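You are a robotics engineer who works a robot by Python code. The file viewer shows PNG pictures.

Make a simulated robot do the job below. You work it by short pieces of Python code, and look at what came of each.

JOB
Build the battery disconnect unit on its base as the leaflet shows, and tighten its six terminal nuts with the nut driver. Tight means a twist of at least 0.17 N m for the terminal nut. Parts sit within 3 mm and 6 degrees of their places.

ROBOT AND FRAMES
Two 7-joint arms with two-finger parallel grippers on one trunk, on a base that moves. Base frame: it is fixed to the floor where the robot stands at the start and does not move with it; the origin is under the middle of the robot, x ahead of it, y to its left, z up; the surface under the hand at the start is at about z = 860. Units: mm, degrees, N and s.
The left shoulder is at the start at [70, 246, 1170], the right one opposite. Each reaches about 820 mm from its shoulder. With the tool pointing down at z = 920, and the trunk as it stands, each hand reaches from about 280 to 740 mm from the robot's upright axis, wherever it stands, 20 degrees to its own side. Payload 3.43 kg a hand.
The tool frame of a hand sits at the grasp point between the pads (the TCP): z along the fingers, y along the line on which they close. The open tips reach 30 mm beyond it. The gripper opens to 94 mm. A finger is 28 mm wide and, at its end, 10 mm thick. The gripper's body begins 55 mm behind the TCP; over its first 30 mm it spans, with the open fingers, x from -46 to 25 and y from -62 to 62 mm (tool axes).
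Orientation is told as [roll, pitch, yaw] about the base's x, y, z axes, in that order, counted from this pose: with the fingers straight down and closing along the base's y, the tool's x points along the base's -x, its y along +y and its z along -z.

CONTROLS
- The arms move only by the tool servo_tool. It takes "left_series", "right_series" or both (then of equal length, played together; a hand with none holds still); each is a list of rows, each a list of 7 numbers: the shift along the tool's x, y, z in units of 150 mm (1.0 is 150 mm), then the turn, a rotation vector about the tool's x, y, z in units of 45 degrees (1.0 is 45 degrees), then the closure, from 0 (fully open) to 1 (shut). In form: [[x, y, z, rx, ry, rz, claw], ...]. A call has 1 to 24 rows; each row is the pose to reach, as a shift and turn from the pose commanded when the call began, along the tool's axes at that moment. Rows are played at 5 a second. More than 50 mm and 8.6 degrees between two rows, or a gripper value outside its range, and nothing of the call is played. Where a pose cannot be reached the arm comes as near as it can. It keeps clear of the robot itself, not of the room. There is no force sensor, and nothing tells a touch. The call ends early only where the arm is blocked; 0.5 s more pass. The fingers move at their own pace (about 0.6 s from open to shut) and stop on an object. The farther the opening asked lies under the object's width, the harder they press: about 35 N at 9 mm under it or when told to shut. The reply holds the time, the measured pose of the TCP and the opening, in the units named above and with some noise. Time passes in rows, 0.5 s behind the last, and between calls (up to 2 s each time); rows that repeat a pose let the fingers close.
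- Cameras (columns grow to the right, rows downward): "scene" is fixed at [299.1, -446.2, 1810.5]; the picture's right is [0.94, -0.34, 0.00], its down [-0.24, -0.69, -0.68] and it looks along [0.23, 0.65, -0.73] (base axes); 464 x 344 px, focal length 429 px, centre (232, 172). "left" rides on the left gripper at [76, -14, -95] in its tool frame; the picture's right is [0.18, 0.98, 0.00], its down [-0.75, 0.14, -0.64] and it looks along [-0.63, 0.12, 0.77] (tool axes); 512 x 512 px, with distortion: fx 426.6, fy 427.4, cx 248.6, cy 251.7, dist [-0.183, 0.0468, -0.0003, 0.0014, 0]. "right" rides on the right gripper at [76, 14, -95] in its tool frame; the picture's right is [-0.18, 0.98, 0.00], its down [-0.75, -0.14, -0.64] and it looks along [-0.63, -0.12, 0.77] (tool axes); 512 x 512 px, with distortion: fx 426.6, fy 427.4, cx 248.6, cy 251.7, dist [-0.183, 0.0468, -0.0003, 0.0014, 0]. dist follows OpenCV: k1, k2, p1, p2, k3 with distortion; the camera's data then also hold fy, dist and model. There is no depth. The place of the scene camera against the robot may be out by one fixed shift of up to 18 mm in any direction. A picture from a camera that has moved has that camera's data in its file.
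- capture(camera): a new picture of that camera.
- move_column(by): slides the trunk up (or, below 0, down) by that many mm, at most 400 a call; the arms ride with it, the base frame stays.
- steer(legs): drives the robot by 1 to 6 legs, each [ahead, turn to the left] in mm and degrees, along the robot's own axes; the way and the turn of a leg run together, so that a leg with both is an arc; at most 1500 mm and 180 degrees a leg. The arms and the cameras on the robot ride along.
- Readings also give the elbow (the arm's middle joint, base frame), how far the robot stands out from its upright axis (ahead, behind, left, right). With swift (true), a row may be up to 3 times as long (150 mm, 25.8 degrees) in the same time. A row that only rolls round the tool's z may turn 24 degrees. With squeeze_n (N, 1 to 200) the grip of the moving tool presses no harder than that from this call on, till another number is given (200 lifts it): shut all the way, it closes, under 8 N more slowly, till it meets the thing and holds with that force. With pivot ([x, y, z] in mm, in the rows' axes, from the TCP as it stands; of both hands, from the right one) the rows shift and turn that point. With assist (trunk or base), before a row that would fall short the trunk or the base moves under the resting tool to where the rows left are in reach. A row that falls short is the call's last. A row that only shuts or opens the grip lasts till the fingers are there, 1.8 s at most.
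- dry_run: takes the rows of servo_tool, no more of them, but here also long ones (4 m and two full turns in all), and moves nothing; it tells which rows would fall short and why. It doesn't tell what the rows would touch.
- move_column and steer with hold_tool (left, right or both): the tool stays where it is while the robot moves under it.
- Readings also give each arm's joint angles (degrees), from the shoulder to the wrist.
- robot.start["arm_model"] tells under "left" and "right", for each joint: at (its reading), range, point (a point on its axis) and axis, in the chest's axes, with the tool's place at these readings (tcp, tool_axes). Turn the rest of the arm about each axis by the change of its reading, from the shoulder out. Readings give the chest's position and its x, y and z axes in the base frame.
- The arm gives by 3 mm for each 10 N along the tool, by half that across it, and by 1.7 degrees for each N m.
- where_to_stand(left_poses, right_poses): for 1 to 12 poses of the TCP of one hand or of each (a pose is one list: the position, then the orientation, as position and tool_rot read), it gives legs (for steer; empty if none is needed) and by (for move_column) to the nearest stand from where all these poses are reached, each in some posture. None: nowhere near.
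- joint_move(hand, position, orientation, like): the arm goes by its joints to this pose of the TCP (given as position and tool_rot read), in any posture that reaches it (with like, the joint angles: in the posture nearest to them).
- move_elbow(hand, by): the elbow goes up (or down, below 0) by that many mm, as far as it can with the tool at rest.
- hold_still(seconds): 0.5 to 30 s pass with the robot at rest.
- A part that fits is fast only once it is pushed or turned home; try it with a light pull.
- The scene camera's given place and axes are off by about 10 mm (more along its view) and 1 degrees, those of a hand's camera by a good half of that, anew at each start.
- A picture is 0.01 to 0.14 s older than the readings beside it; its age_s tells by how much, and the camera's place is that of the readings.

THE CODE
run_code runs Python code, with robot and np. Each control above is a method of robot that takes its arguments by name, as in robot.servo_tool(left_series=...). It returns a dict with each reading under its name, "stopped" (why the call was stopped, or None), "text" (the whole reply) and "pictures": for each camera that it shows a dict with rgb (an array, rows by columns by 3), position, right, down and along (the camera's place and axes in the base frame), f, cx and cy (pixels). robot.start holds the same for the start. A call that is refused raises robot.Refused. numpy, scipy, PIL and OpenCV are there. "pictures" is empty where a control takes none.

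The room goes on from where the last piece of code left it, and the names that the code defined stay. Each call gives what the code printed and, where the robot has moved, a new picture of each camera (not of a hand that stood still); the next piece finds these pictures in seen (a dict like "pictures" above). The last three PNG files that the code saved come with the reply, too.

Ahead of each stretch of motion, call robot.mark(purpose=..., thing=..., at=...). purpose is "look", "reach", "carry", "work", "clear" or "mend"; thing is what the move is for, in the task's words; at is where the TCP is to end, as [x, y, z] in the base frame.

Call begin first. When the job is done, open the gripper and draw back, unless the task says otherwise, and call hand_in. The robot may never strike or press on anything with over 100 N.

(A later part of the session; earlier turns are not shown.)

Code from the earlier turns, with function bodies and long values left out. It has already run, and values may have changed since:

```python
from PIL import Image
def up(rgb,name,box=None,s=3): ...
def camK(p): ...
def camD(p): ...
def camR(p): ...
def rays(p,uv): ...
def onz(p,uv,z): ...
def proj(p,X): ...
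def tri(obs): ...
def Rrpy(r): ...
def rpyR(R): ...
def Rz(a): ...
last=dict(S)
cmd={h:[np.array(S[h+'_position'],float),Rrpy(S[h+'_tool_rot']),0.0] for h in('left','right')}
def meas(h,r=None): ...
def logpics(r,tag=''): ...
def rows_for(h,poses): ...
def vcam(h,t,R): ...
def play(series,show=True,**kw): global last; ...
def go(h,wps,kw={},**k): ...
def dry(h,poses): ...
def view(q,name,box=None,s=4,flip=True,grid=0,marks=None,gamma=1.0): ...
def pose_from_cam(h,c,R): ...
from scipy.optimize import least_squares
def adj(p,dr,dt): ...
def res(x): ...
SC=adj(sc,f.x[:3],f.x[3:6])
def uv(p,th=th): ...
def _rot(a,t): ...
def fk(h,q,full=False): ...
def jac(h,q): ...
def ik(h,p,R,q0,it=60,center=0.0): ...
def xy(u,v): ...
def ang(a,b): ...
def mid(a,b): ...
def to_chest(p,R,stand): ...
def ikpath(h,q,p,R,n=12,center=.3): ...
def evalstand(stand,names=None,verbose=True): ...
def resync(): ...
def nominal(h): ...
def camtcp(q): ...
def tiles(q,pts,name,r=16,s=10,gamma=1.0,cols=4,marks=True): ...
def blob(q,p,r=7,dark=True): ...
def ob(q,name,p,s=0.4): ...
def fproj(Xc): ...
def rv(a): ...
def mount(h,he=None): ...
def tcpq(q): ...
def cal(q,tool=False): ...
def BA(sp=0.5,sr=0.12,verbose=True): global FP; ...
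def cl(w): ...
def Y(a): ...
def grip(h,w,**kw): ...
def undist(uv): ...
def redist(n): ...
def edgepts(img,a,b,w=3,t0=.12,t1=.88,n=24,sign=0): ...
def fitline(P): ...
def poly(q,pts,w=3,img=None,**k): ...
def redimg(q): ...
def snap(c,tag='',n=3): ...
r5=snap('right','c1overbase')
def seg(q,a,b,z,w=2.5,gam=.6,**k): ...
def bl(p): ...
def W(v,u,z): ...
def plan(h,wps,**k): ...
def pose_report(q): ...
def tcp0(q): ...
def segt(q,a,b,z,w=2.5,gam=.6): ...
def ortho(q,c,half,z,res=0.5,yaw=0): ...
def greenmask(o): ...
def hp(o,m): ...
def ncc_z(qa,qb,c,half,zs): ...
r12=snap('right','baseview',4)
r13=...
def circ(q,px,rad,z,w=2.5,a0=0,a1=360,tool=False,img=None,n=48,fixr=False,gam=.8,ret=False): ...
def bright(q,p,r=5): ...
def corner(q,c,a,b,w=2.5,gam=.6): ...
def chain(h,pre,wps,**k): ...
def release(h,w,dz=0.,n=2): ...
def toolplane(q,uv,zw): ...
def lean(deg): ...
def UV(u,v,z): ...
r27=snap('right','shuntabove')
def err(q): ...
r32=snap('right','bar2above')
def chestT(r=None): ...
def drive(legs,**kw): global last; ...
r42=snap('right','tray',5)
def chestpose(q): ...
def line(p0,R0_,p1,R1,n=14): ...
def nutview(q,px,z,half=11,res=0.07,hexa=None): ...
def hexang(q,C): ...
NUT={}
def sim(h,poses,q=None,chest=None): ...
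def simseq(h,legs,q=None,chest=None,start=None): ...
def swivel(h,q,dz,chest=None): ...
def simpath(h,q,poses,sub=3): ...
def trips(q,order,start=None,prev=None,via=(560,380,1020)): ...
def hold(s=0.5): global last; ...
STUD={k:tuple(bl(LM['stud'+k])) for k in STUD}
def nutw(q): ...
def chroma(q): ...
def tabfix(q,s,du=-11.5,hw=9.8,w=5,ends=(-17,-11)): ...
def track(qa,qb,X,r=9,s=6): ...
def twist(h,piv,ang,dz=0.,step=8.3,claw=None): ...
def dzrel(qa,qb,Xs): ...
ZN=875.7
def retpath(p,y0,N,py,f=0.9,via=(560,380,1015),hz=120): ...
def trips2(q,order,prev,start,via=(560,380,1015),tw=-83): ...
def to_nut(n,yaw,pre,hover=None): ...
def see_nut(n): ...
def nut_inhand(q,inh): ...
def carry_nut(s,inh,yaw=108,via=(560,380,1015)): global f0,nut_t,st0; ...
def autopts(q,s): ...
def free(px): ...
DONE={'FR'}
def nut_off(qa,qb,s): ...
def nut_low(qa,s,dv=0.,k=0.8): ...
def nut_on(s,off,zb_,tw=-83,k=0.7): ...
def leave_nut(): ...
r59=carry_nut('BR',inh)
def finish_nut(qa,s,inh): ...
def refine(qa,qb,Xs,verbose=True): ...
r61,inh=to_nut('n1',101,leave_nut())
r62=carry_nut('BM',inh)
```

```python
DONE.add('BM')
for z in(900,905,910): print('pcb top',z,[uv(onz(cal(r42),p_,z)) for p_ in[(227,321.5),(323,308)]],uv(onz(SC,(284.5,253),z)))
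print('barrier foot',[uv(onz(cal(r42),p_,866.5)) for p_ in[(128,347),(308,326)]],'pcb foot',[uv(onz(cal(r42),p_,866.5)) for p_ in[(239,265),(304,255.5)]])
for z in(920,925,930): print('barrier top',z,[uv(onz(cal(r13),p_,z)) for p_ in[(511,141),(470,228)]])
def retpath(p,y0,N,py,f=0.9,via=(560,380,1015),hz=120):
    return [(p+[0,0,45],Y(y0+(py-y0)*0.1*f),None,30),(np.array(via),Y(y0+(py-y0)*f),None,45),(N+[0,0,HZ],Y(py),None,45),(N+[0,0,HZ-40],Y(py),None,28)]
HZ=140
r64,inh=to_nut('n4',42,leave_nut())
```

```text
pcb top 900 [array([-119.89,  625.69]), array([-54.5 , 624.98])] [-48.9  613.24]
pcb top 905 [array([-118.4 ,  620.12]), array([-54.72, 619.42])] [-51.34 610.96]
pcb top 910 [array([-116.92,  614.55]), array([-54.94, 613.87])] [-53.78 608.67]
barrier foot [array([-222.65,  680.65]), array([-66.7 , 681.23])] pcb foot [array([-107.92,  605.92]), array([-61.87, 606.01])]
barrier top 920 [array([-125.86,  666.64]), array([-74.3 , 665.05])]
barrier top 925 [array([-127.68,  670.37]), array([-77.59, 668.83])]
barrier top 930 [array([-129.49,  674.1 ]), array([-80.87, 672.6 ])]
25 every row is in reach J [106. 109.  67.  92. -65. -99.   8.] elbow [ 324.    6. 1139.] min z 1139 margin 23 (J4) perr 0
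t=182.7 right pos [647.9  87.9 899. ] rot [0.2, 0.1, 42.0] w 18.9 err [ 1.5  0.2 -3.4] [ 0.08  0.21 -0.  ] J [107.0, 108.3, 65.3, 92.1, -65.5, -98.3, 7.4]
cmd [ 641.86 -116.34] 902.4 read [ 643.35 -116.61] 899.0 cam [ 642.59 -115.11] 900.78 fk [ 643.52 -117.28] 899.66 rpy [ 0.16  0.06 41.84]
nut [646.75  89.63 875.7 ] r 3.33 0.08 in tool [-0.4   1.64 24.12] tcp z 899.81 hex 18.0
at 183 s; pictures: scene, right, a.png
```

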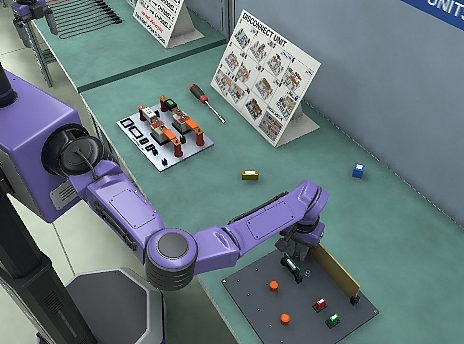

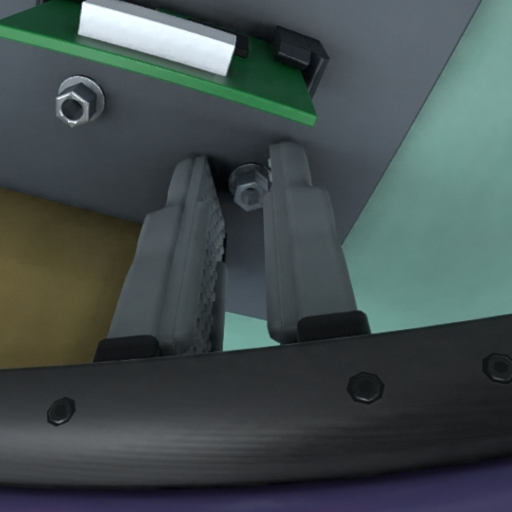

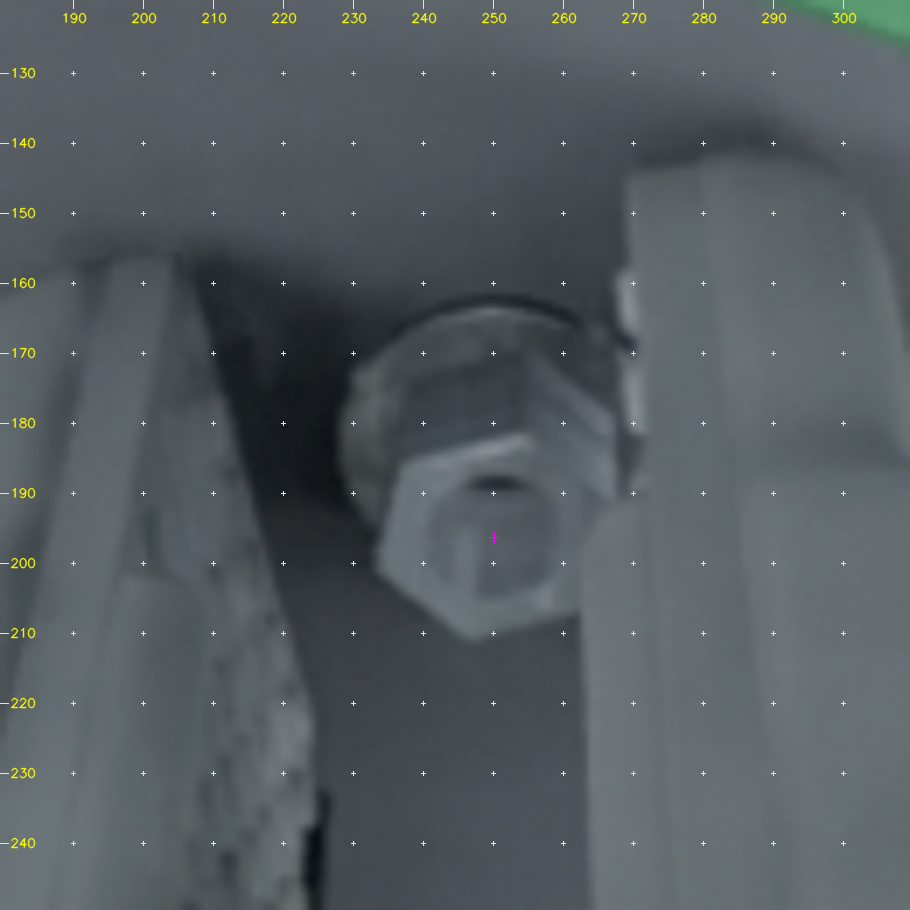

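```python
c_,C,r_,e_=circ(r64,(72,109),3.25,ZN,w=2.5);NUT['n5']=(C,hexang(r64,C));print('n5',C,uv(C),r_,e_,NUT['n5'][1])
NUT['n4']=(np.array([646.75,89.6,ZN]),18)
p,R,_=cmd['right']
go('right',[(p+[-0.6,0.8,1.6],Y(18),cl(19))],ease=False,astep=8.3)
r65,inh=see_nut('n4')
Image.fromarray(nutview(r64,c_,ZN,hexa=NUT['n5'][1],res=.05)).save('b.png')
```

```text
n5 [647.71  28.91 875.7 ] [-111.25  638.74] 3.3058413896258276 0.027695604658981576 18.0
t=183.9 right pos [647.5  88.9 902.4] rot [0.1, 0.1, 18.1] w 18.9 err [ 1.7  0.4 -1.6] [0.06 0.13 0.1 ] J [104.4, 108.1, 67.3, 92.5, -65.0, -97.7, 31.4]
cmd [ 641.54 -115.39] 904.0 read [ 643.28 -115.54] 902.4 cam [ 642.39 -116.05] 902.83 fk [ 643.06 -115.82] 901.25 rpy [ 0.04  0.12 17.9 ]
nut [646.75  88.58 875.7 ] r 3.17 0.08 in tool [ 0.39  0.15 26.46] tcp z 902.16 hex 21.0
at 184 s; pictures: scene, right, a.png, b.png
```

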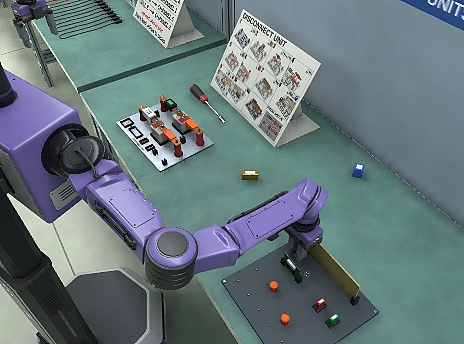

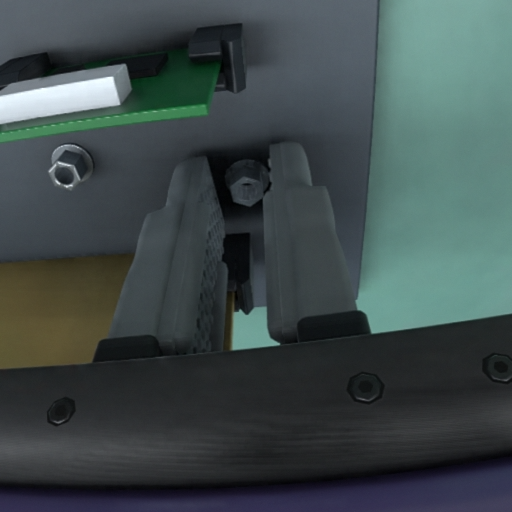

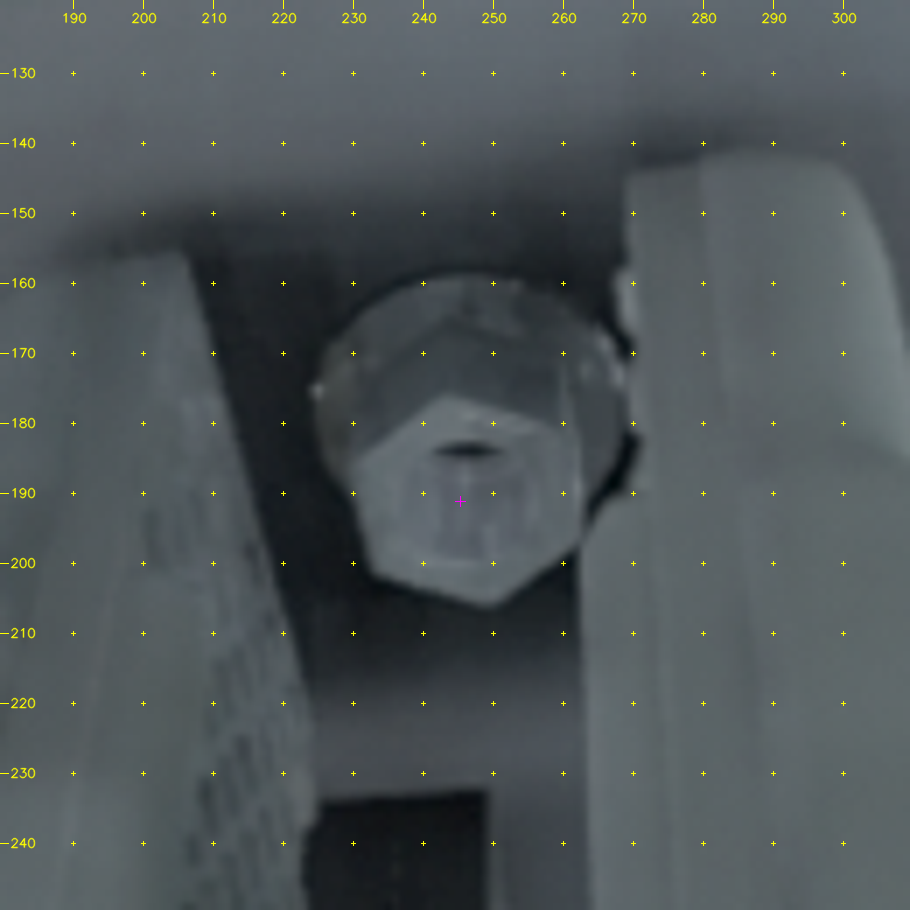

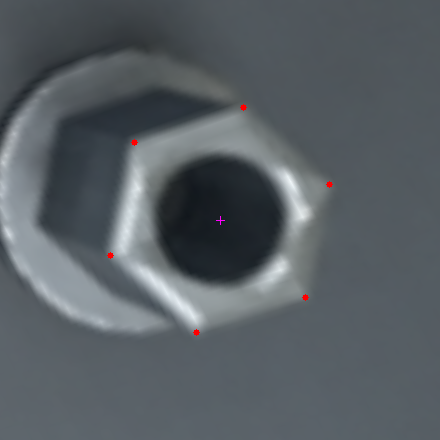

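```python
r66=carry_nut('FL',inh,via=(570,380,1020))
```

```text
t=184.4 right pos [647.6  88.9 902.2] rot [0.1, 0.1, 18.0] w 9.1 err [ 1.8  0.4 -1.8] [ 0.06  0.13 -0.  ] J [104.4, 108.1, 67.3, 92.5, -65.0, -97.7, 31.5]
25 every row is in reach J [  93.    3.   87.   77.  -53. -106.   33.] elbow [ 451.  447. 1184.] min z 1145 margin 24 (J4) perr 0
t=190.6 right pos [379.8 774.7 983.1] rot [0.0, -0.2, 108.0] w 9.1 err [1.14 0.09 0.89] [0.19 0.06 0.  ] J [93.3, 3.5, 86.9, 76.9, -52.3, -106.3, 33.0]
cmd [599.49 619.68] 982.21 read [600.61 619.42] 983.1 cam [600.66 619.85] 982.14 fk [600.85 619.65] 983.09 rpy [ -0.01  -0.18 107.8 ]
stud [601.26 620.23] known [600.59 620.3 ] r 2.04 0.04 tab (array([601.91, 607.92]), np.float64(19.29)) in hand [ 0.39 -0.1  35.16] (np.float64(0.2870987913763442), np.float64(35.16196999031627)) nut (array([600.78, 619.37]), np.float64(947.61202559205))
at 191 s; pictures: scene, right, a.png
```

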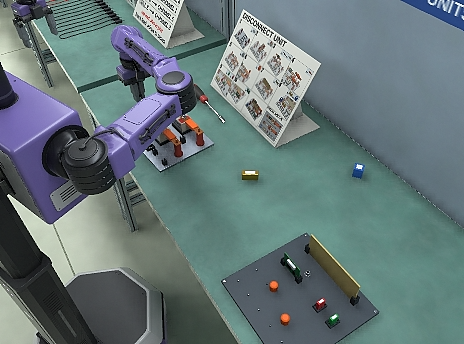

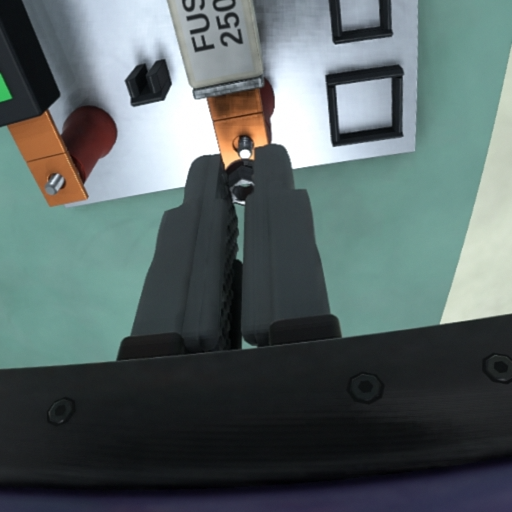

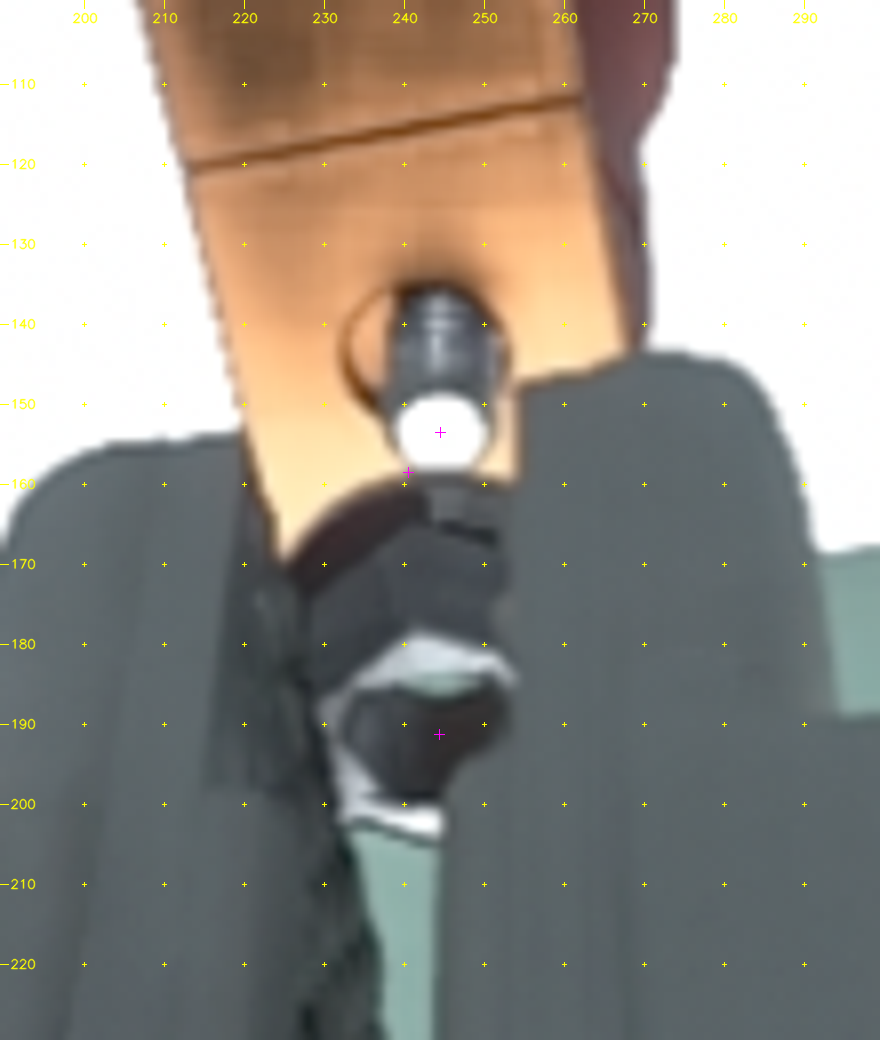

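```python
r67,off,zb_=finish_nut(r66,'FL',inh)
```

```text
t=191.7 right pos [381.5 774.3 966.2] rot [0.0, -0.2, 108.0] w 9.1 err [ 2.68 -1.04  1.25] [0.19 0.06 0.  ] J [90.5, 3.3, 87.0, 76.5, -55.4, -105.4, 32.4]
  tracked 7 of 7 shift [0.5  0.99] 0.15 res [ 0.9  4.   0.9  0.4 12.3  8.2  4.3]
  stud - nut [-0.84  0.16] by tab [-0.74  0.26] 19.03 gap 3.07
t=195.5 right pos [380.4 775.7 958.2] rot [0.0, 0.0, 25.4] w 9.1 err [1.71 0.49 3.38] [0.  0.  0.4] J [101.3, 1.1, 72.9, 76.2, -47.4, -91.5, 107.5]
nut (array([600.68, 619.68]), np.float64(922.8287120016831)) stud [601.26 620.23]
at 195 s; pictures: scene, right, a.png
```

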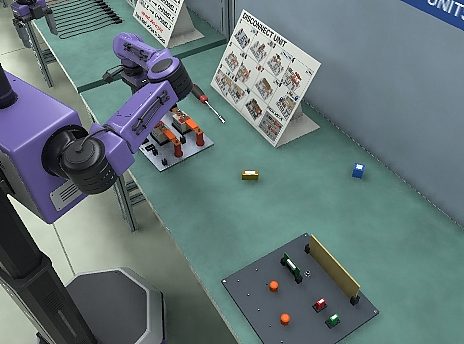

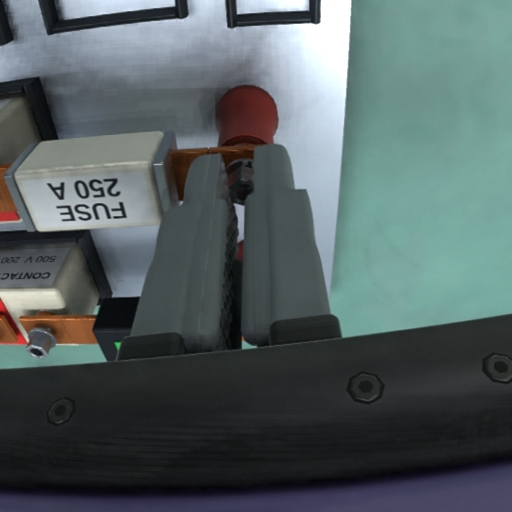

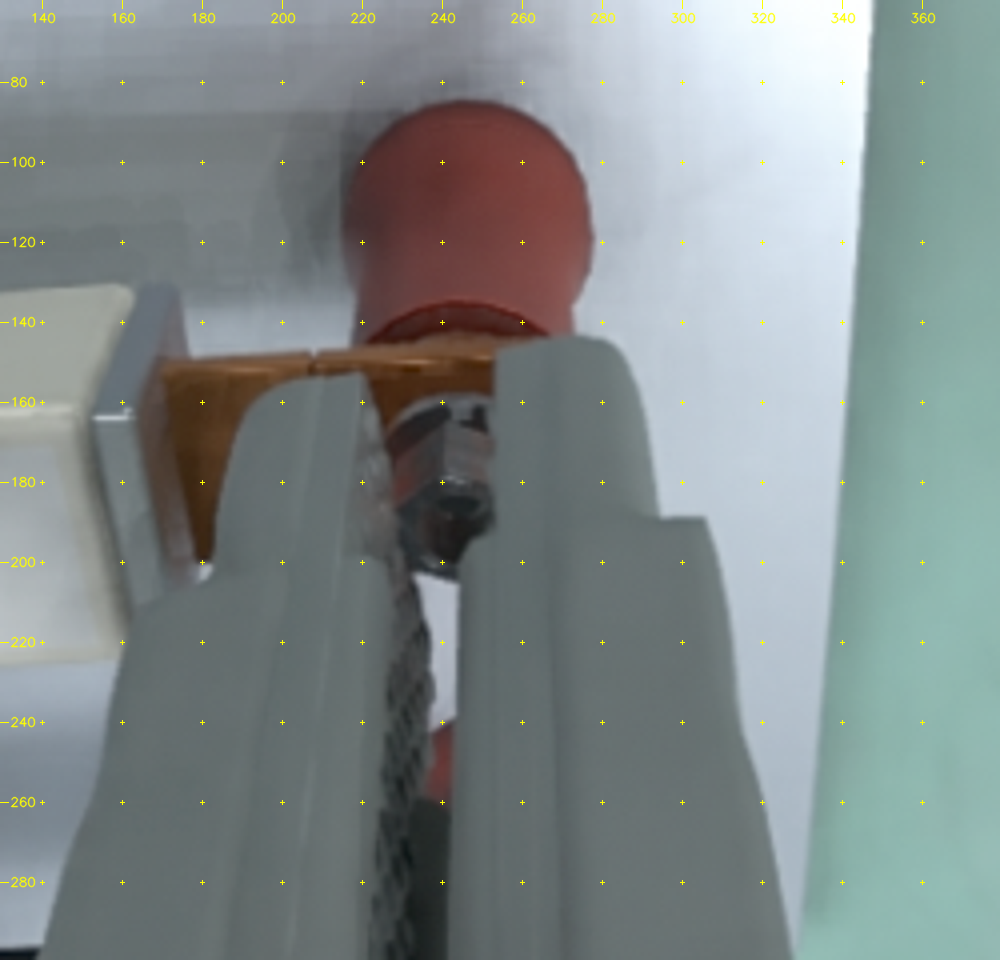

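```python
DONE.add('FL');ETRAY=np.array([1.4,0.4,-0.7])
r68,inh=to_nut('n5',19,leave_nut())
```

```text
28 every row is in reach J [ 136.  118.   54.   85.  -71. -117.   27.] elbow [ 311.   14. 1075.] min z 1075 margin 22 (J4) perr 0
t=202.0 right pos [648.3  29.6 902.3] rot [0.2, 0.2, 18.8] w 20.2 err [ 1.99  1.09 -1.1 ] [ 0.12  0.25 -0.2 ] J [132.3, 116.2, 54.9, 84.8, -70.4, -113.1, 26.2]
cmd [ 623.49 -172.61] 903.4 read [ 625.72 -172.18] 902.3 cam [ 624.27 -172.08] 902.21 fk [ 624.96 -170.97] 901.22 rpy [ 0.01  0.07 18.6 ]
nut [647.47  28.7  875.7 ] r 3.3 0.02 in tool [ 0.29 -1.08 26.21] tcp z 901.91 hex 18.0
at 202 s; pictures: scene, right, a.png
```

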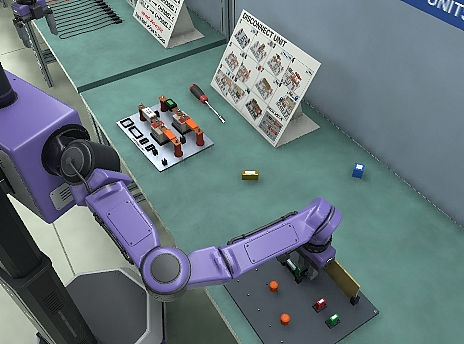

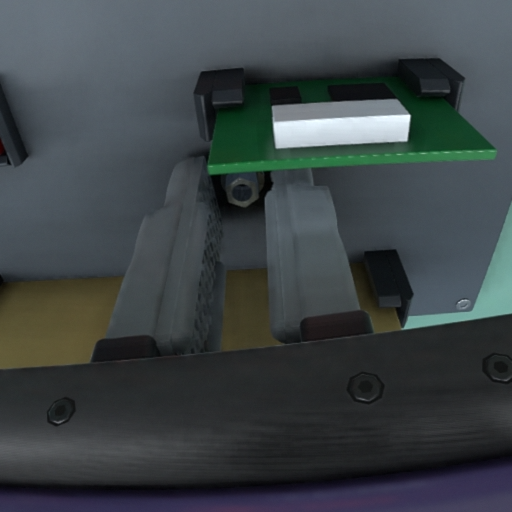

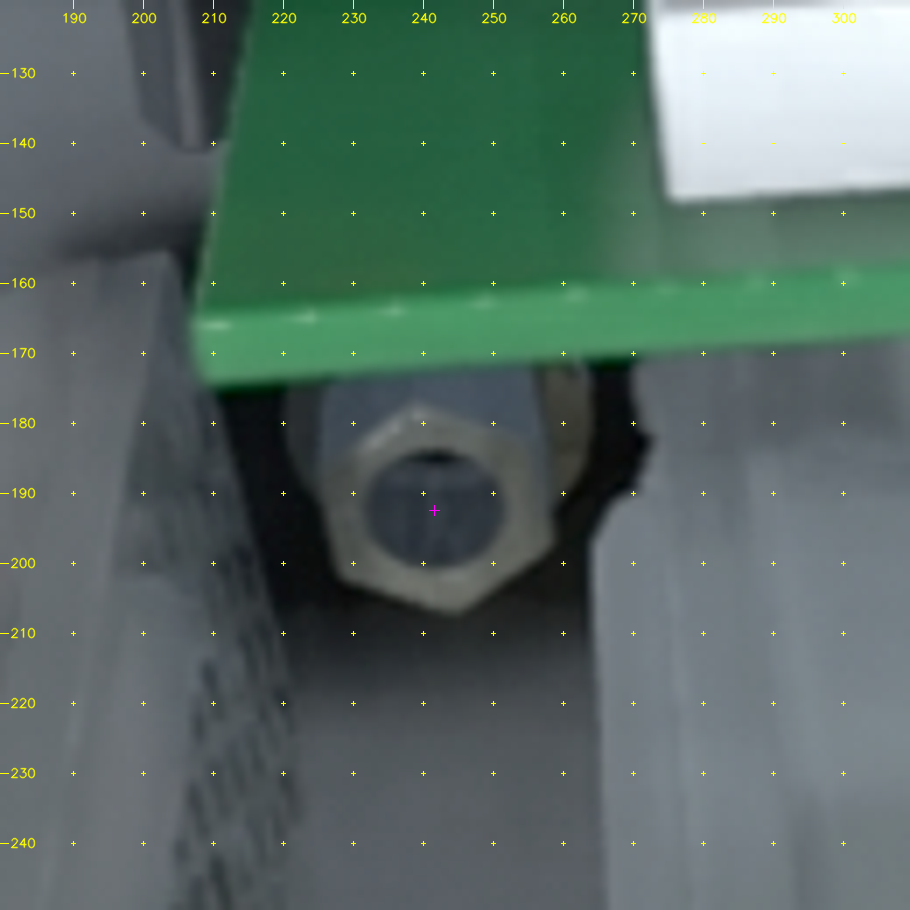

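```python
r69=carry_nut('BL',inh,via=(580,380,1020))
```

```text
t=202.6 right pos [648.4  29.6 902. ] rot [0.2, 0.2, 18.8] w 8.8 err [ 2.09  1.09 -1.4 ] [ 0.12  0.25 -0.2 ] J [132.4, 116.2, 54.8, 84.8, -70.4, -113.0, 26.1]
27 every row is in reach J [  99.   -2.   76.   56.  -44. -100.   13.] elbow [ 432.  468. 1206.] min z 1089 margin 21 (J2) perr 0
t=209.0 right pos [461.  800.8 982.3] rot [0.3, -0.1, 107.8] w 8.8 err [2.14 0.28 0.34] [ 0.    0.32 -0.2 ] J [98.5, -2.5, 75.3, 55.3, -43.4, -99.5, 12.4]
cmd [683.77 619.54] 981.96 read [685.9  619.15] 982.3 cam [685.12 618.49] 981.56 fk [684.38 618.49] 981.99 rpy [  0.36   0.11 107.52]
stud [684.28 619.55] known [684.87 620.26] r 2.05 0.03 tab (array([684.15, 607.72]), np.float64(19.35)) in hand [ 0.29 -0.1  34.91] (np.float64(0.38527392447618614), np.float64(34.910336931450885)) nut (array([685.02, 618.43]), np.float64(947.0396270838453))
at 209 s; pictures: scene, right, a.png
```

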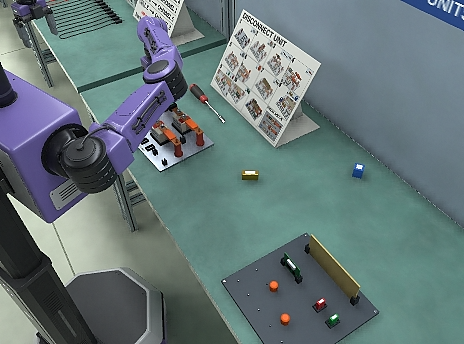

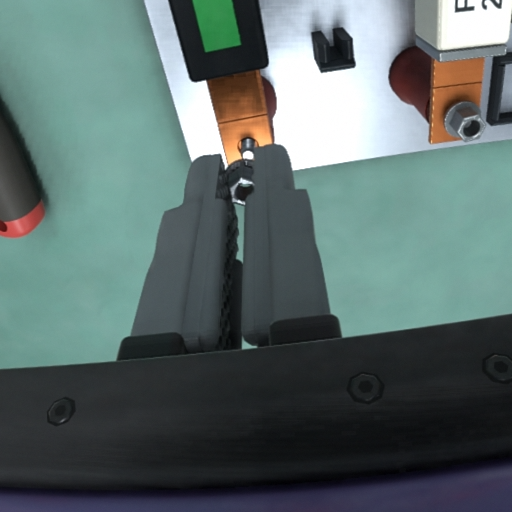

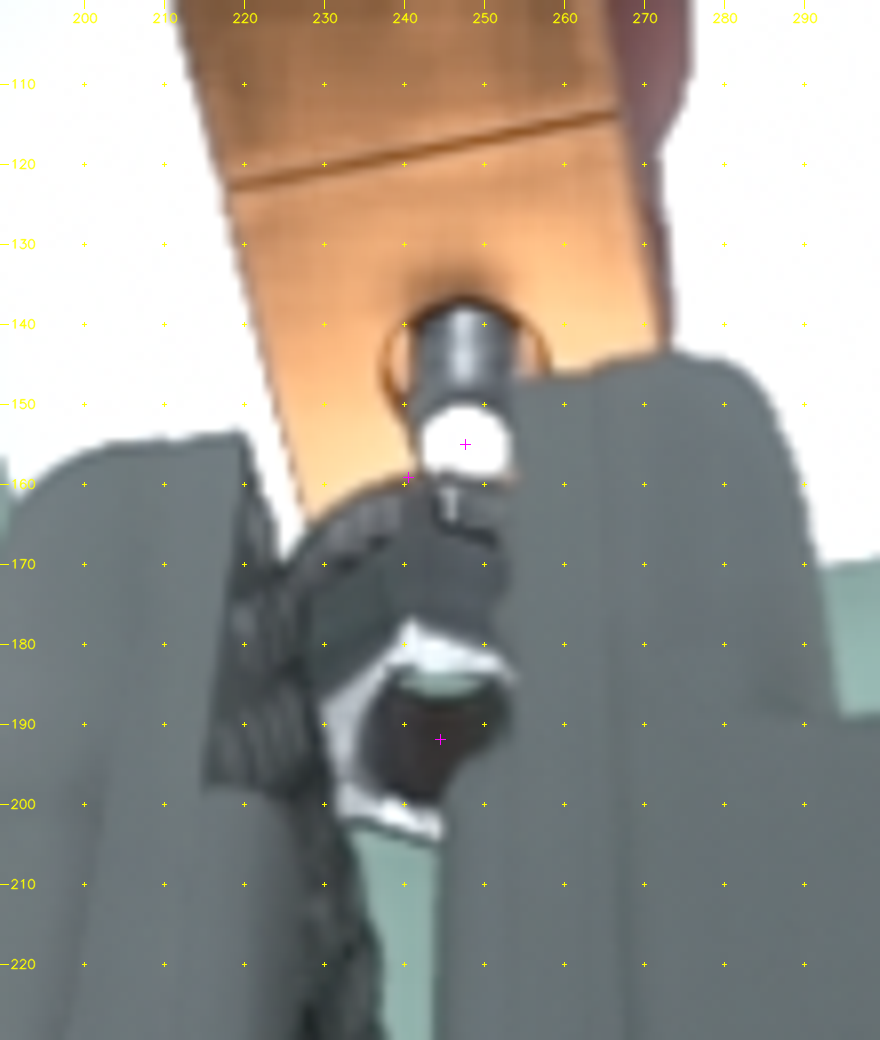

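```python
r70,off,zb_=finish_nut(r69,'BL',inh)
```

```text
t=210.2 right pos [460.1 801.1 965.1] rot [0.3, 0.0, 107.7] w 8.8 err [ 2.1  -0.12 -0.17] [-0.09  0.29 -0.3 ] J [97.2, -3.0, 74.2, 54.9, -44.7, -97.4, 11.5]
  tracked 2 of 3 shift [ 0.11 -0.01] -0.11 res [0.3 0.3]
  stud - nut [-0.33 -0.05] by tab [-0.2  -0.09] 19.23 gap 2.45
t=213.9 right pos [460.6 801.2 958.3] rot [0.2, -0.2, 25.1] w 8.8 err [2.35 0.14 2.57] [ 0.27 -0.1   0.1 ] J [104.6, -6.1, 60.0, 55.1, -33.2, -88.0, 87.6]
nut (array([685.22, 619.64]), np.float64(924.0010917935504)) stud [684.28 619.55]
at 214 s; pictures: scene, right, a.png
```

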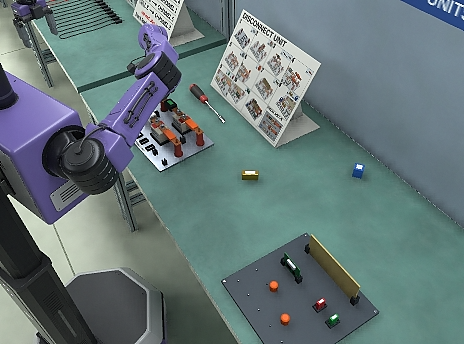

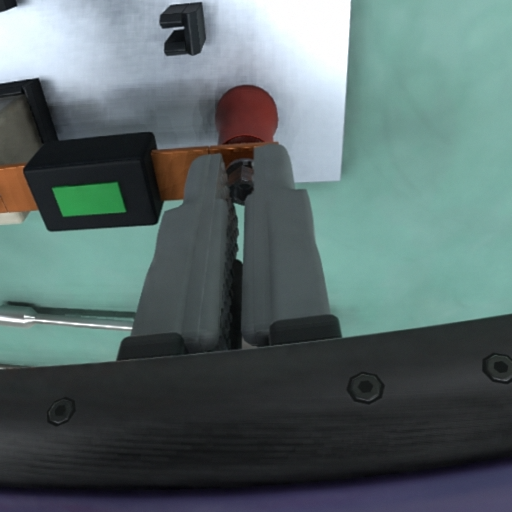

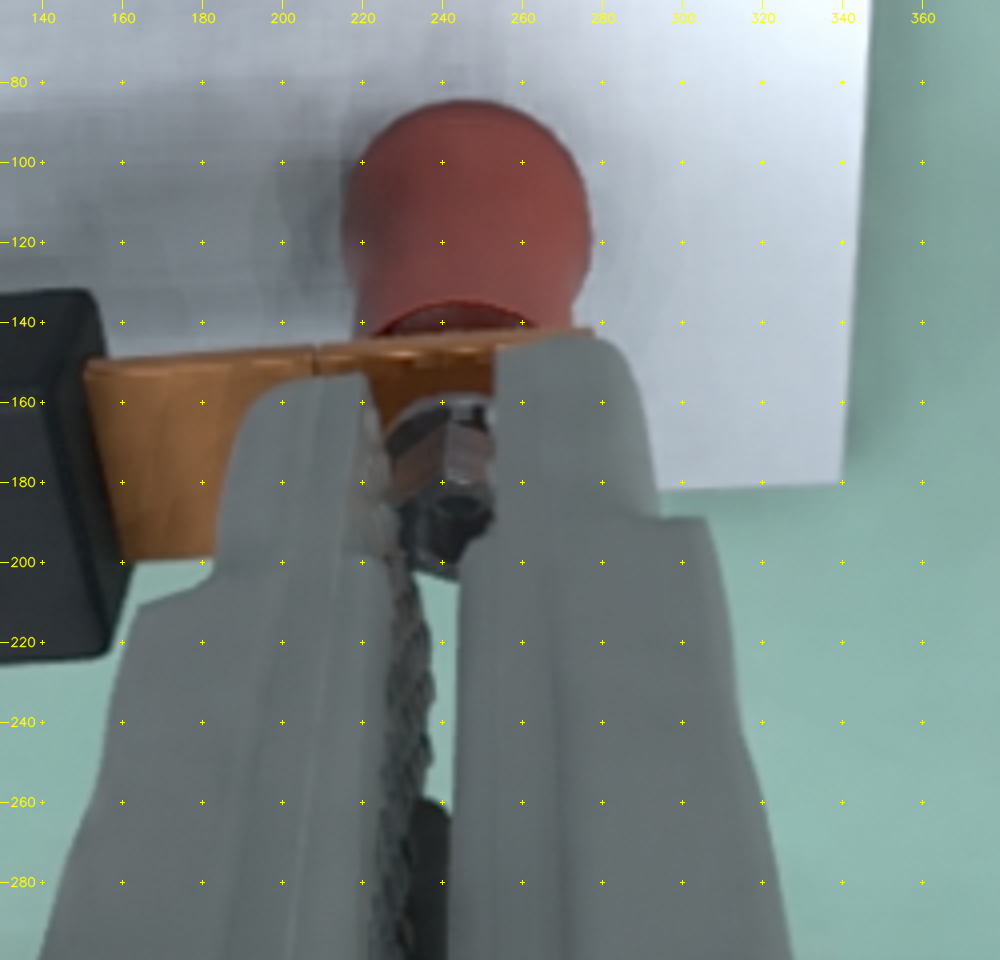

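```python
Image.fromarray(np.hstack([view(r62,None,(0,195,130,360),s=6,grid=10,flip=False,gamma=.6),view(r27,None,(0,155,100,320),s=6,grid=10,flip=False,gamma=.6)])).save('a.png')
Image.fromarray(np.hstack([view(r32,None,(0,150,60,230),s=10,grid=10,flip=False,gamma=.7),view(r5,None,(0,5,60,85),s=10,grid=10,flip=False,gamma=.7)])).save('b.png')
view(r59,'c.png',(0,60,140,365),s=3.5,grid=20,flip=False,gamma=.7)
```

```text
at 214 s; pictures: a.png, b.png, c.png
```

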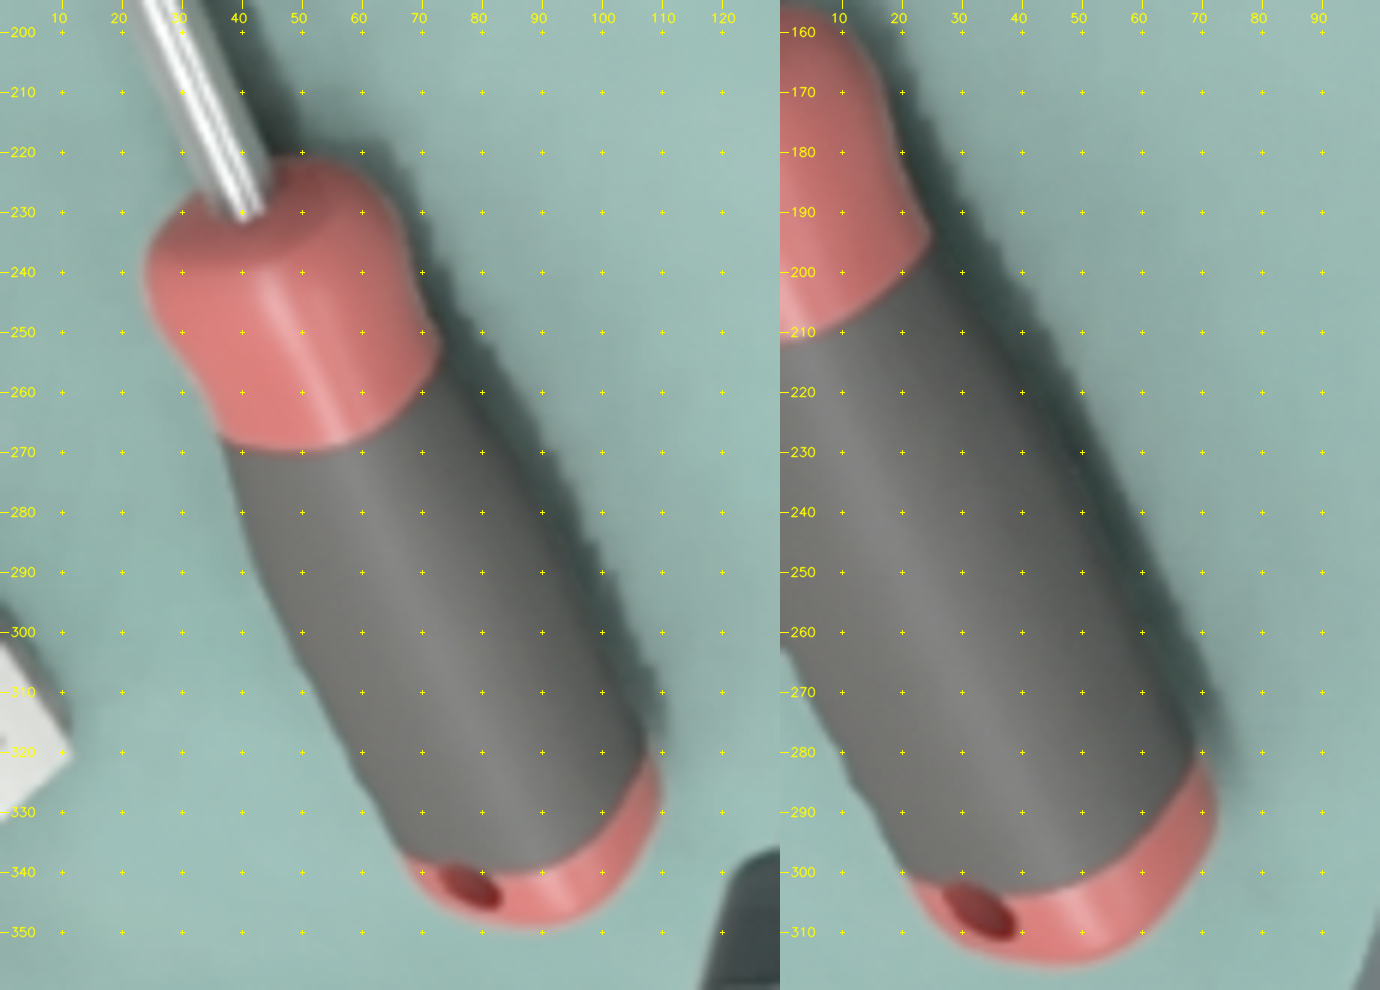

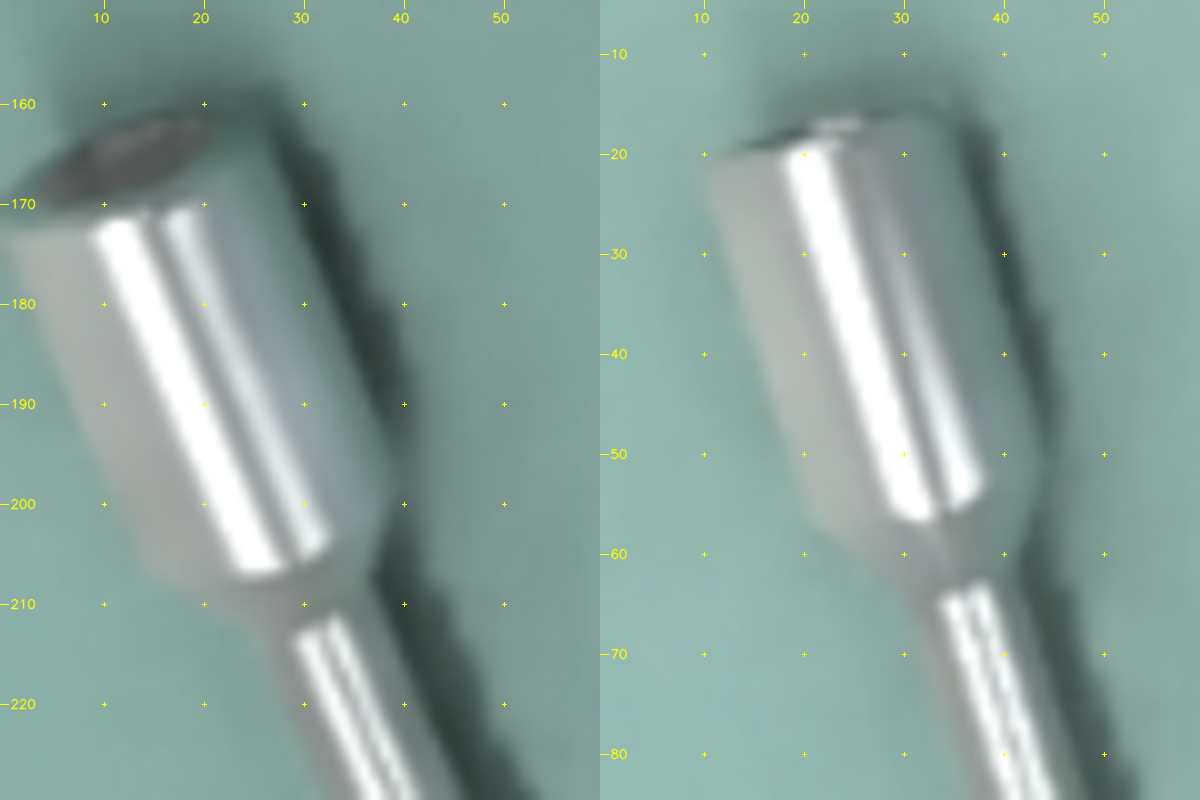

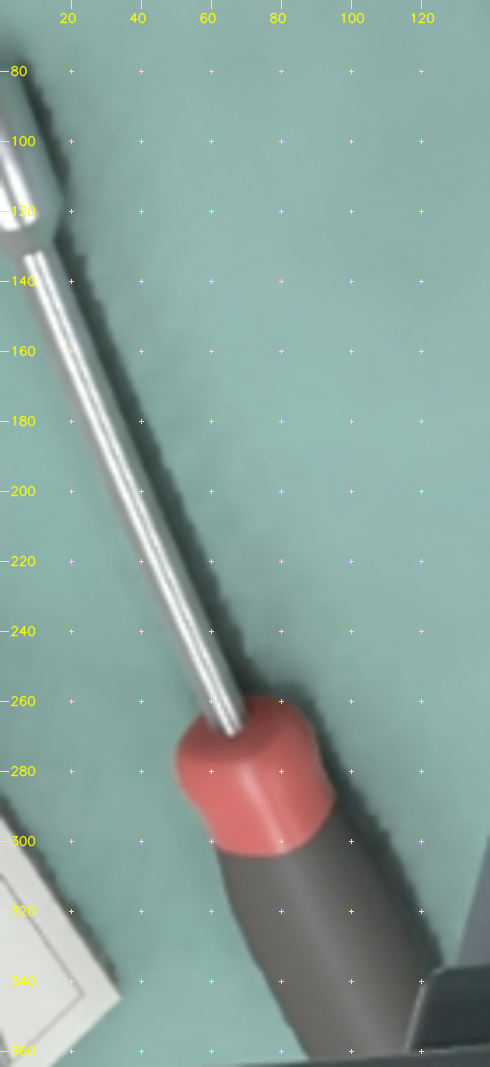

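```python
J0,e_=tri([(cal(r62),(40.3,228)),(cal(r59),(65,266.5)),(cal(r5),(80.5,194.5)),(cal(r32),(84,328))]);print(J0,uv(J0),e_)
M0,e_=tri([(cal(r32),(13,166.3)),(cal(r5),(22.5,18)),(cal(r12),(34,133))]);print(M0,uv(M0),e_)
def profile(q,pts,A,B):
    ax=(B-A)/np.linalg.norm(B-A);o=cal(q)['position'];out=[]
    for d in rays(cal(q),pts):
        n=np.cross(d,ax);n/=np.linalg.norm(n);r=(o-A)@n;st=np.linalg.lstsq(np.c_[ax,-d],o-A-r*n,rcond=None)[0];out.append((round(st[0],1),round(r,1)))
    return out
J0z=onz(cal(r62),(40.3,228),J0[2])
print('left',profile(r62,[(23.7,240),(29,252),(36,266),(42,287),(50,307),(58,323),(67,338),(75,347)],M0,J0))
print('right',profile(r62,[(60,223.5),(66.5,233),(69.5,242),(73,251),(86,276),(98,298),(107.5,320),(110,328)],M0,J0))
print('socket',profile(r5,[(10,21),(20.5,56),(35,17),(44,50),(33,80),(46,80)],M0,J0))
print('end',onz(cal(r62),(92,349),874),uv(onz(cal(r62),(92,349),874)),'hole',tri([(cal(r62),(78,342.5)),(cal(r27),(33,306.5))]))
print(np.linalg.norm(J0-M0),np.degrees(np.arctan2(*(J0-M0)[1::-1])))
```

```text
[609.69 788.43 873.06] [638.64 765.17] [array([ 0.2, -0.8]), array([1. , 1.2]), array([-1.4, -0.1]), array([ 0.3, -0.3])]
[636.9  668.4  866.65] [515.57 765.9 ] [array([ 1.4, -0.1]), array([ 0. , -0.3]), array([-1. ,  0.3])]
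left [(np.float64(126.6), np.float64(12.5)), (np.float64(135.8), np.float64(12.7)), (np.float64(147.2), np.float64(12.6)), (np.float64(163.7), np.float64(15.1)), (np.float64(181.3), np.float64(16.4)), (np.float64(196.9), np.float64(16.7)), (np.float64(213.2), np.float64(16.0)), (np.float64(224.9), np.float64(14.0))]
right [(np.float64(125.8), np.float64(-11.9)), (np.float64(133.7), np.float64(-13.5)), (np.float64(140.7), np.float64(-13.1)), (np.float64(148.0), np.float64(-13.0)), (np.float64(170.3), np.float64(-14.6)), (np.float64(191.9), np.float64(-16.3)), (np.float64(214.7), np.float64(-16.4)), (np.float64(223.2), np.float64(-15.7))]
socket [(np.float64(0.1), np.float64(7.6)), (np.float64(21.3), np.float64(7.8)), (np.float64(1.3), np.float64(-7.2)), (np.float64(21.4), np.float64(-7.0)), (np.float64(37.4), np.float64(5.0)), (np.float64(39.6), np.float64(-2.8))]
end [590.76 907.8  874.  ] [759.29 772.39] hole (array([592.76, 877.68, 890.7 ]), [array([ 0.2, -0.3]), array([-0.3,  0.3])])
123.23971632591133 102.77557360889666
at 214 s; pictures: none, as the robot has not moved
```

```python
DAX=np.array([np.cos(np.radians(102.8)),np.sin(np.radians(102.8)),0.047]);DAX/=np.linalg.norm(DAX);DM=np.array([636.9,668.4,867.5])
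c0,hd=chestT();DF=110;D=DF*Rz(hd)[:,0];chB=(c0+D,hd)
gL=DM+138*DAX;print(gL,uv(gL))
RL=Rrpy((0,0,102.8-180));RL=rv(-2.7*RL[:,1]*np.sign((np.cross(RL[:,1],RL[:,0]))[2])*-1)@RL;print(RL[:,0],DAX)
def Rhor(a): 
    z=Rz(a)[:,0];x=np.array([0,0,1.]);return np.c_[x,np.cross(z,x),z]
hovL=gL+[0,0,115]
print('now',last['left_joint angles'],last['left_elbow'],uv(cmd['left'][0]))
qL=simseq('left',[('prehover',[(hovL-D,RL)])])
for a in(-77,-50):
    H=UV(640,630,1095)
    q_=simseq('left',[('pick',[(gL+[0,0,15],RL)]),('lift',[(gL+[0,0,130],RL),(H,Rhor(a))]),('wait',[(H-170*Rz(a)[:,0],Rhor(a))])],qL,chB,start=(hovL,RL,0))
p=cmd['right'][0];wait=UV(520,590,1200)
qR=simseq('right',[('wait',[(p+[0,0,60],Y(25)),(wait-D,Y(100))])])
legs=[('above',[(H+[0,0,130],Y(103))]),('grip',[(H+[0,0,62],Y(103))])]
for s in('BL','FL','FM','FR','BR','BM'):
    t=W(*STUD[s],1125);legs+=[(s,[(t,Y(108))]),(' ccw',[(t,Y(190)),(t,Y(270))]),(' cw',[(t,Y(170)),(t,Y(70)),(t,Y(-30))]),(' back',[(t,Y(40)),(t,Y(108))])]
simseq('right',legs,qR,chB,start=(wait,Y(100),0));
```

```text
[606.36 802.82 873.98] [653.41 765.02]
[-0.22  0.97  0.05] [-0.22  0.97  0.05]
now [96.4, 86.3, 108.9, 111.3, 39.2, 149.1, 56.2] [-179.0, 948.0, 1181.1] [959.14 329.96]
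   prehover 13 J [ 85.   1. 101.  57.  35. 121.  82.] elbow [ 195.  823. 1147.] min z 1146 margin 17 (J6) perr 0
   pick 4 J [ 74.  -0. 101.  53.  33. 110.  86.] elbow [ 282.  874. 1093.] min z 1093 margin 23 (J2) perr 0
   lift 28 J [ 46.  35. 135.  98. 116.  81. -94.] elbow [ 111.  975. 1009.] min z 1005 margin 11 (J3) perr 0
   wait 6 J [  52.   45.  137.   78.  115.  111. -116.] elbow [  81. 1005. 1050.] min z 1013 margin 9 (J3) perr 0
   pick 4 J [ 74.  -0. 101.  53.  33. 110.  86.] elbow [ 282.  874. 1093.] min z 1093 margin 23 (J2) perr 0
   lift 26 J [102.  56.  64. 119.  43. -32.  58.] elbow [  60. 1032. 1194.] min z 1083 margin 15 (J4) perr 0
   wait 6 J [118.  84.  48. 119.  23. -59.  88.] elbow [ -79. 1012. 1176.] min z 1176 margin 23 (J4) perr 0
   wait 13 J [ 132.   37.   84.  111.  -11. -119.   49.] elbow [ 455.  253. 1333.] min z 1234 margin 17 (J2) perr 0
   above 5 J [ 128.   13.   84.   79.  -11. -124.   42.] elbow [ 519.  436. 1342.] min z 1336 margin 36 (J2) perr 0
   grip 3 J [ 121.   16.   84.   88.  -23. -115.   41.] elbow [ 542.  433. 1311.] min z 1311 margin 36 (J2) perr 0
   BL 2 J [ 116.    8.   84.   81.  -28. -112.   36.] elbow [ 532.  474. 1291.] min z 1291 margin 31 (J2) perr 0
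    ccw 23 J [  87.    2.  118.   81.  -27. -161.  -88.] elbow [ 539.  512. 1165.] min z 1165 margin 3 (J6) perr 0
    cw 41 J [142.  -3.  53.  81.  -3. -88. 146.] elbow [ 445.  473. 1384.] min z 1167 margin 5 (J6) perr 0
    back 20 J [ 116.    8.   84.   81.  -28. -112.   36.] elbow [ 532.  474. 1291.] min z 1291 margin 20 (J2) perr 0
   FL 4 J [ 120.    7.   86.   94.  -26. -107.   45.] elbow [ 521.  471. 1311.] min z 1295 margin 30 (J2) perr 0
    ccw 23 J [  87.    0.  116.   94.  -22. -158.  -75.] elbow [ 535.  517. 1167.] min z 1167 margin 6 (J6) perr 0
    cw 41 J [152.  -4.  57.  94.   0. -81. 150.] elbow [ 407.  456. 1413.] min z 1169 margin 8 (J6) perr 0
    back 20 J [ 120.    7.   86.   94.  -26. -107.   45.] elbow [ 521.  471. 1312.] min z 1312 margin 19 (J1) perr 0
   FM 4 J [ 122.   28.   86.  116.  -25. -107.   46.] elbow [ 559.  371. 1310.] min z 1310 margin 28 (J4) perr 0
    ccw 23 J [  87.   21.  118.  116.  -14. -155.  -74.] elbow [ 585.  425. 1168.] min z 1168 margin 9 (J6) perr 0
    cw 41 J [157.  16.  55. 116.  -8. -79. 151.] elbow [ 445.  357. 1423.] min z 1170 margin 11 (J6) perr 0
    back 20 J [ 122.   28.   86.  116.  -25. -107.   46.] elbow [ 559.  371. 1311.] min z 1311 margin 14 (J1) perr 0
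   FR 1 J [ 123.   35.   86.  122.  -24. -108.   46.] elbow [ 565.  336. 1306.] min z 1306 margin 22 (J4) perr 0
    ccw 23 J [  87.   28.  119.  122.  -13. -153.  -76.] elbow [ 594.  391. 1169.] min z 1169 margin 11 (J6) perr 0
    cw 41 J [158.  24.  54. 122. -11. -81. 152.] elbow [ 459.  323. 1416.] min z 1172 margin 12 (J1) perr 0
    back 20 J [ 123.   35.   86.  122.  -24. -108.   46.] elbow [ 564.  336. 1306.] min z 1306 margin 13 (J1) perr 0
   BR 3 J [ 119.   36.   84.  109.  -27. -113.   36.] elbow [ 574.  340. 1287.] min z 1287 margin 25 (J4) perr 0
    ccw 23 J [  86.   30.  119.  109.  -16. -157.  -88.] elbow [ 596.  381. 1164.] min z 1164 margin 7 (J6) perr 0
    cw 41 J [149.  24.  51. 109. -15. -86. 147.] elbow [ 493.  340. 1393.] min z 1166 margin 8 (J6) perr 0
    back 20 J [ 119.   36.   84.  109.  -27. -113.   36.] elbow [ 574.  340. 1287.] min z 1287 margin 22 (J1) perr 0
   BM 1 J [ 118.   29.   84.  104.  -28. -112.   36.] elbow [ 569.  372. 1291.] min z 1291 margin 40 (J4) perr 0
    ccw 23 J [  86.   23.  118.  104.  -18. -159.  -86.] elbow [ 588.  414. 1164.] min z 1164 margin 5 (J6) perr 0
    cw 41 J [148.  17.  52. 104. -12. -85. 146.] elbow [ 481.  374. 1399.] min z 1166 margin 7 (J6) perr 0
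    back 20 J [ 118.   29.   84.  104.  -28. -112.   36.] elbow [ 569.  372. 1291.] min z 1291 margin 23 (J1) perr 0
at 214 s; pictures: none, as the robot has not moved
```

```python
def trace(h,wps,q,chest,start,**k):
    save=list(cmd[h]);cmd[h]=list(start)
    try: ps=plan(h,wps,blend=1.2,**k)
    finally: cmd[h]=save
    c,hd=chest;Rb=Rz(hd);Q=simpath(h,q,[(Rb.T@(p[0]-c),Rb.T@p[1]) for p in ps]);return Q,ps
qP=simseq('left',[('pick',[(gL+[0,0,15],RL)])],qL,chB,start=(hovL,RL,0))
for a,Hh in[(-77,UV(640,630,1095)),(-95,UV(640,630,1095)),(-77,UV(660,700,1100)),(-100,UV(700,620,1100))]:
    Q,ps=trace('left',[(gL+[0,0,130],RL),(Hh,Rhor(a))],qP,chB,(gL+[0,0,15],RL,1))
    print(a,len(Q),'max step',np.abs(np.diff(Q,axis=0)).max(0).round(),'J6',Q[::2,5].round(),'end',Q[-1].round(),Rz(hd)@fk('left',Q[-1],True)[2][3]+chB[0])
```

```text
pick 4 J [ 74.  -0. 101.  53.  33. 110.  86.] elbow [ 282.  874. 1093.] min z 1093 margin 23 (J2) perr 0
-77 28 max step [ 4.  4.  4.  9. 14.  8. 19.] J6 [113. 121. 116. 108.  99.  87.  74.  60.  45.  34.  37.  49.  63.  78.] end [ 46.  35. 135.  98. 116.  81. -94.] [ 111.29  974.71 1009.4 ]
-95 27 max step [38. 15. 83. 22. 47. 13. 40.] J6 [113. 121. 132. 144. 155. 155. 155. 155. 155. 155. 158. 140. 142. 149.] end [113.   4.  26.  64. 164. 149. 172.] [ 258.99  905.22 1254.15]
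-77 28 max step [ 4.  4.  3.  8. 12.  8. 17.] J6 [113. 121. 116. 107.  97.  86.  73.  59.  46.  40.  46.  58.  73.  88.] end [  55.   25.  133.   77.  111.   92. -102.] [ 170.98  959.56 1030.06]
-100 26 max step [ 14.   8. 135.  15. 218.  10.  54.] J6 [113. 121. 133. 146. 161. 161. 161. 161. 164. 164. 164. 164. 164.] end [  88.  -11.  147.   15. -158.  164.  -36.] [ 306.43  842.5  1180.54]
at 214 s; pictures: none, as the robot has not moved
```

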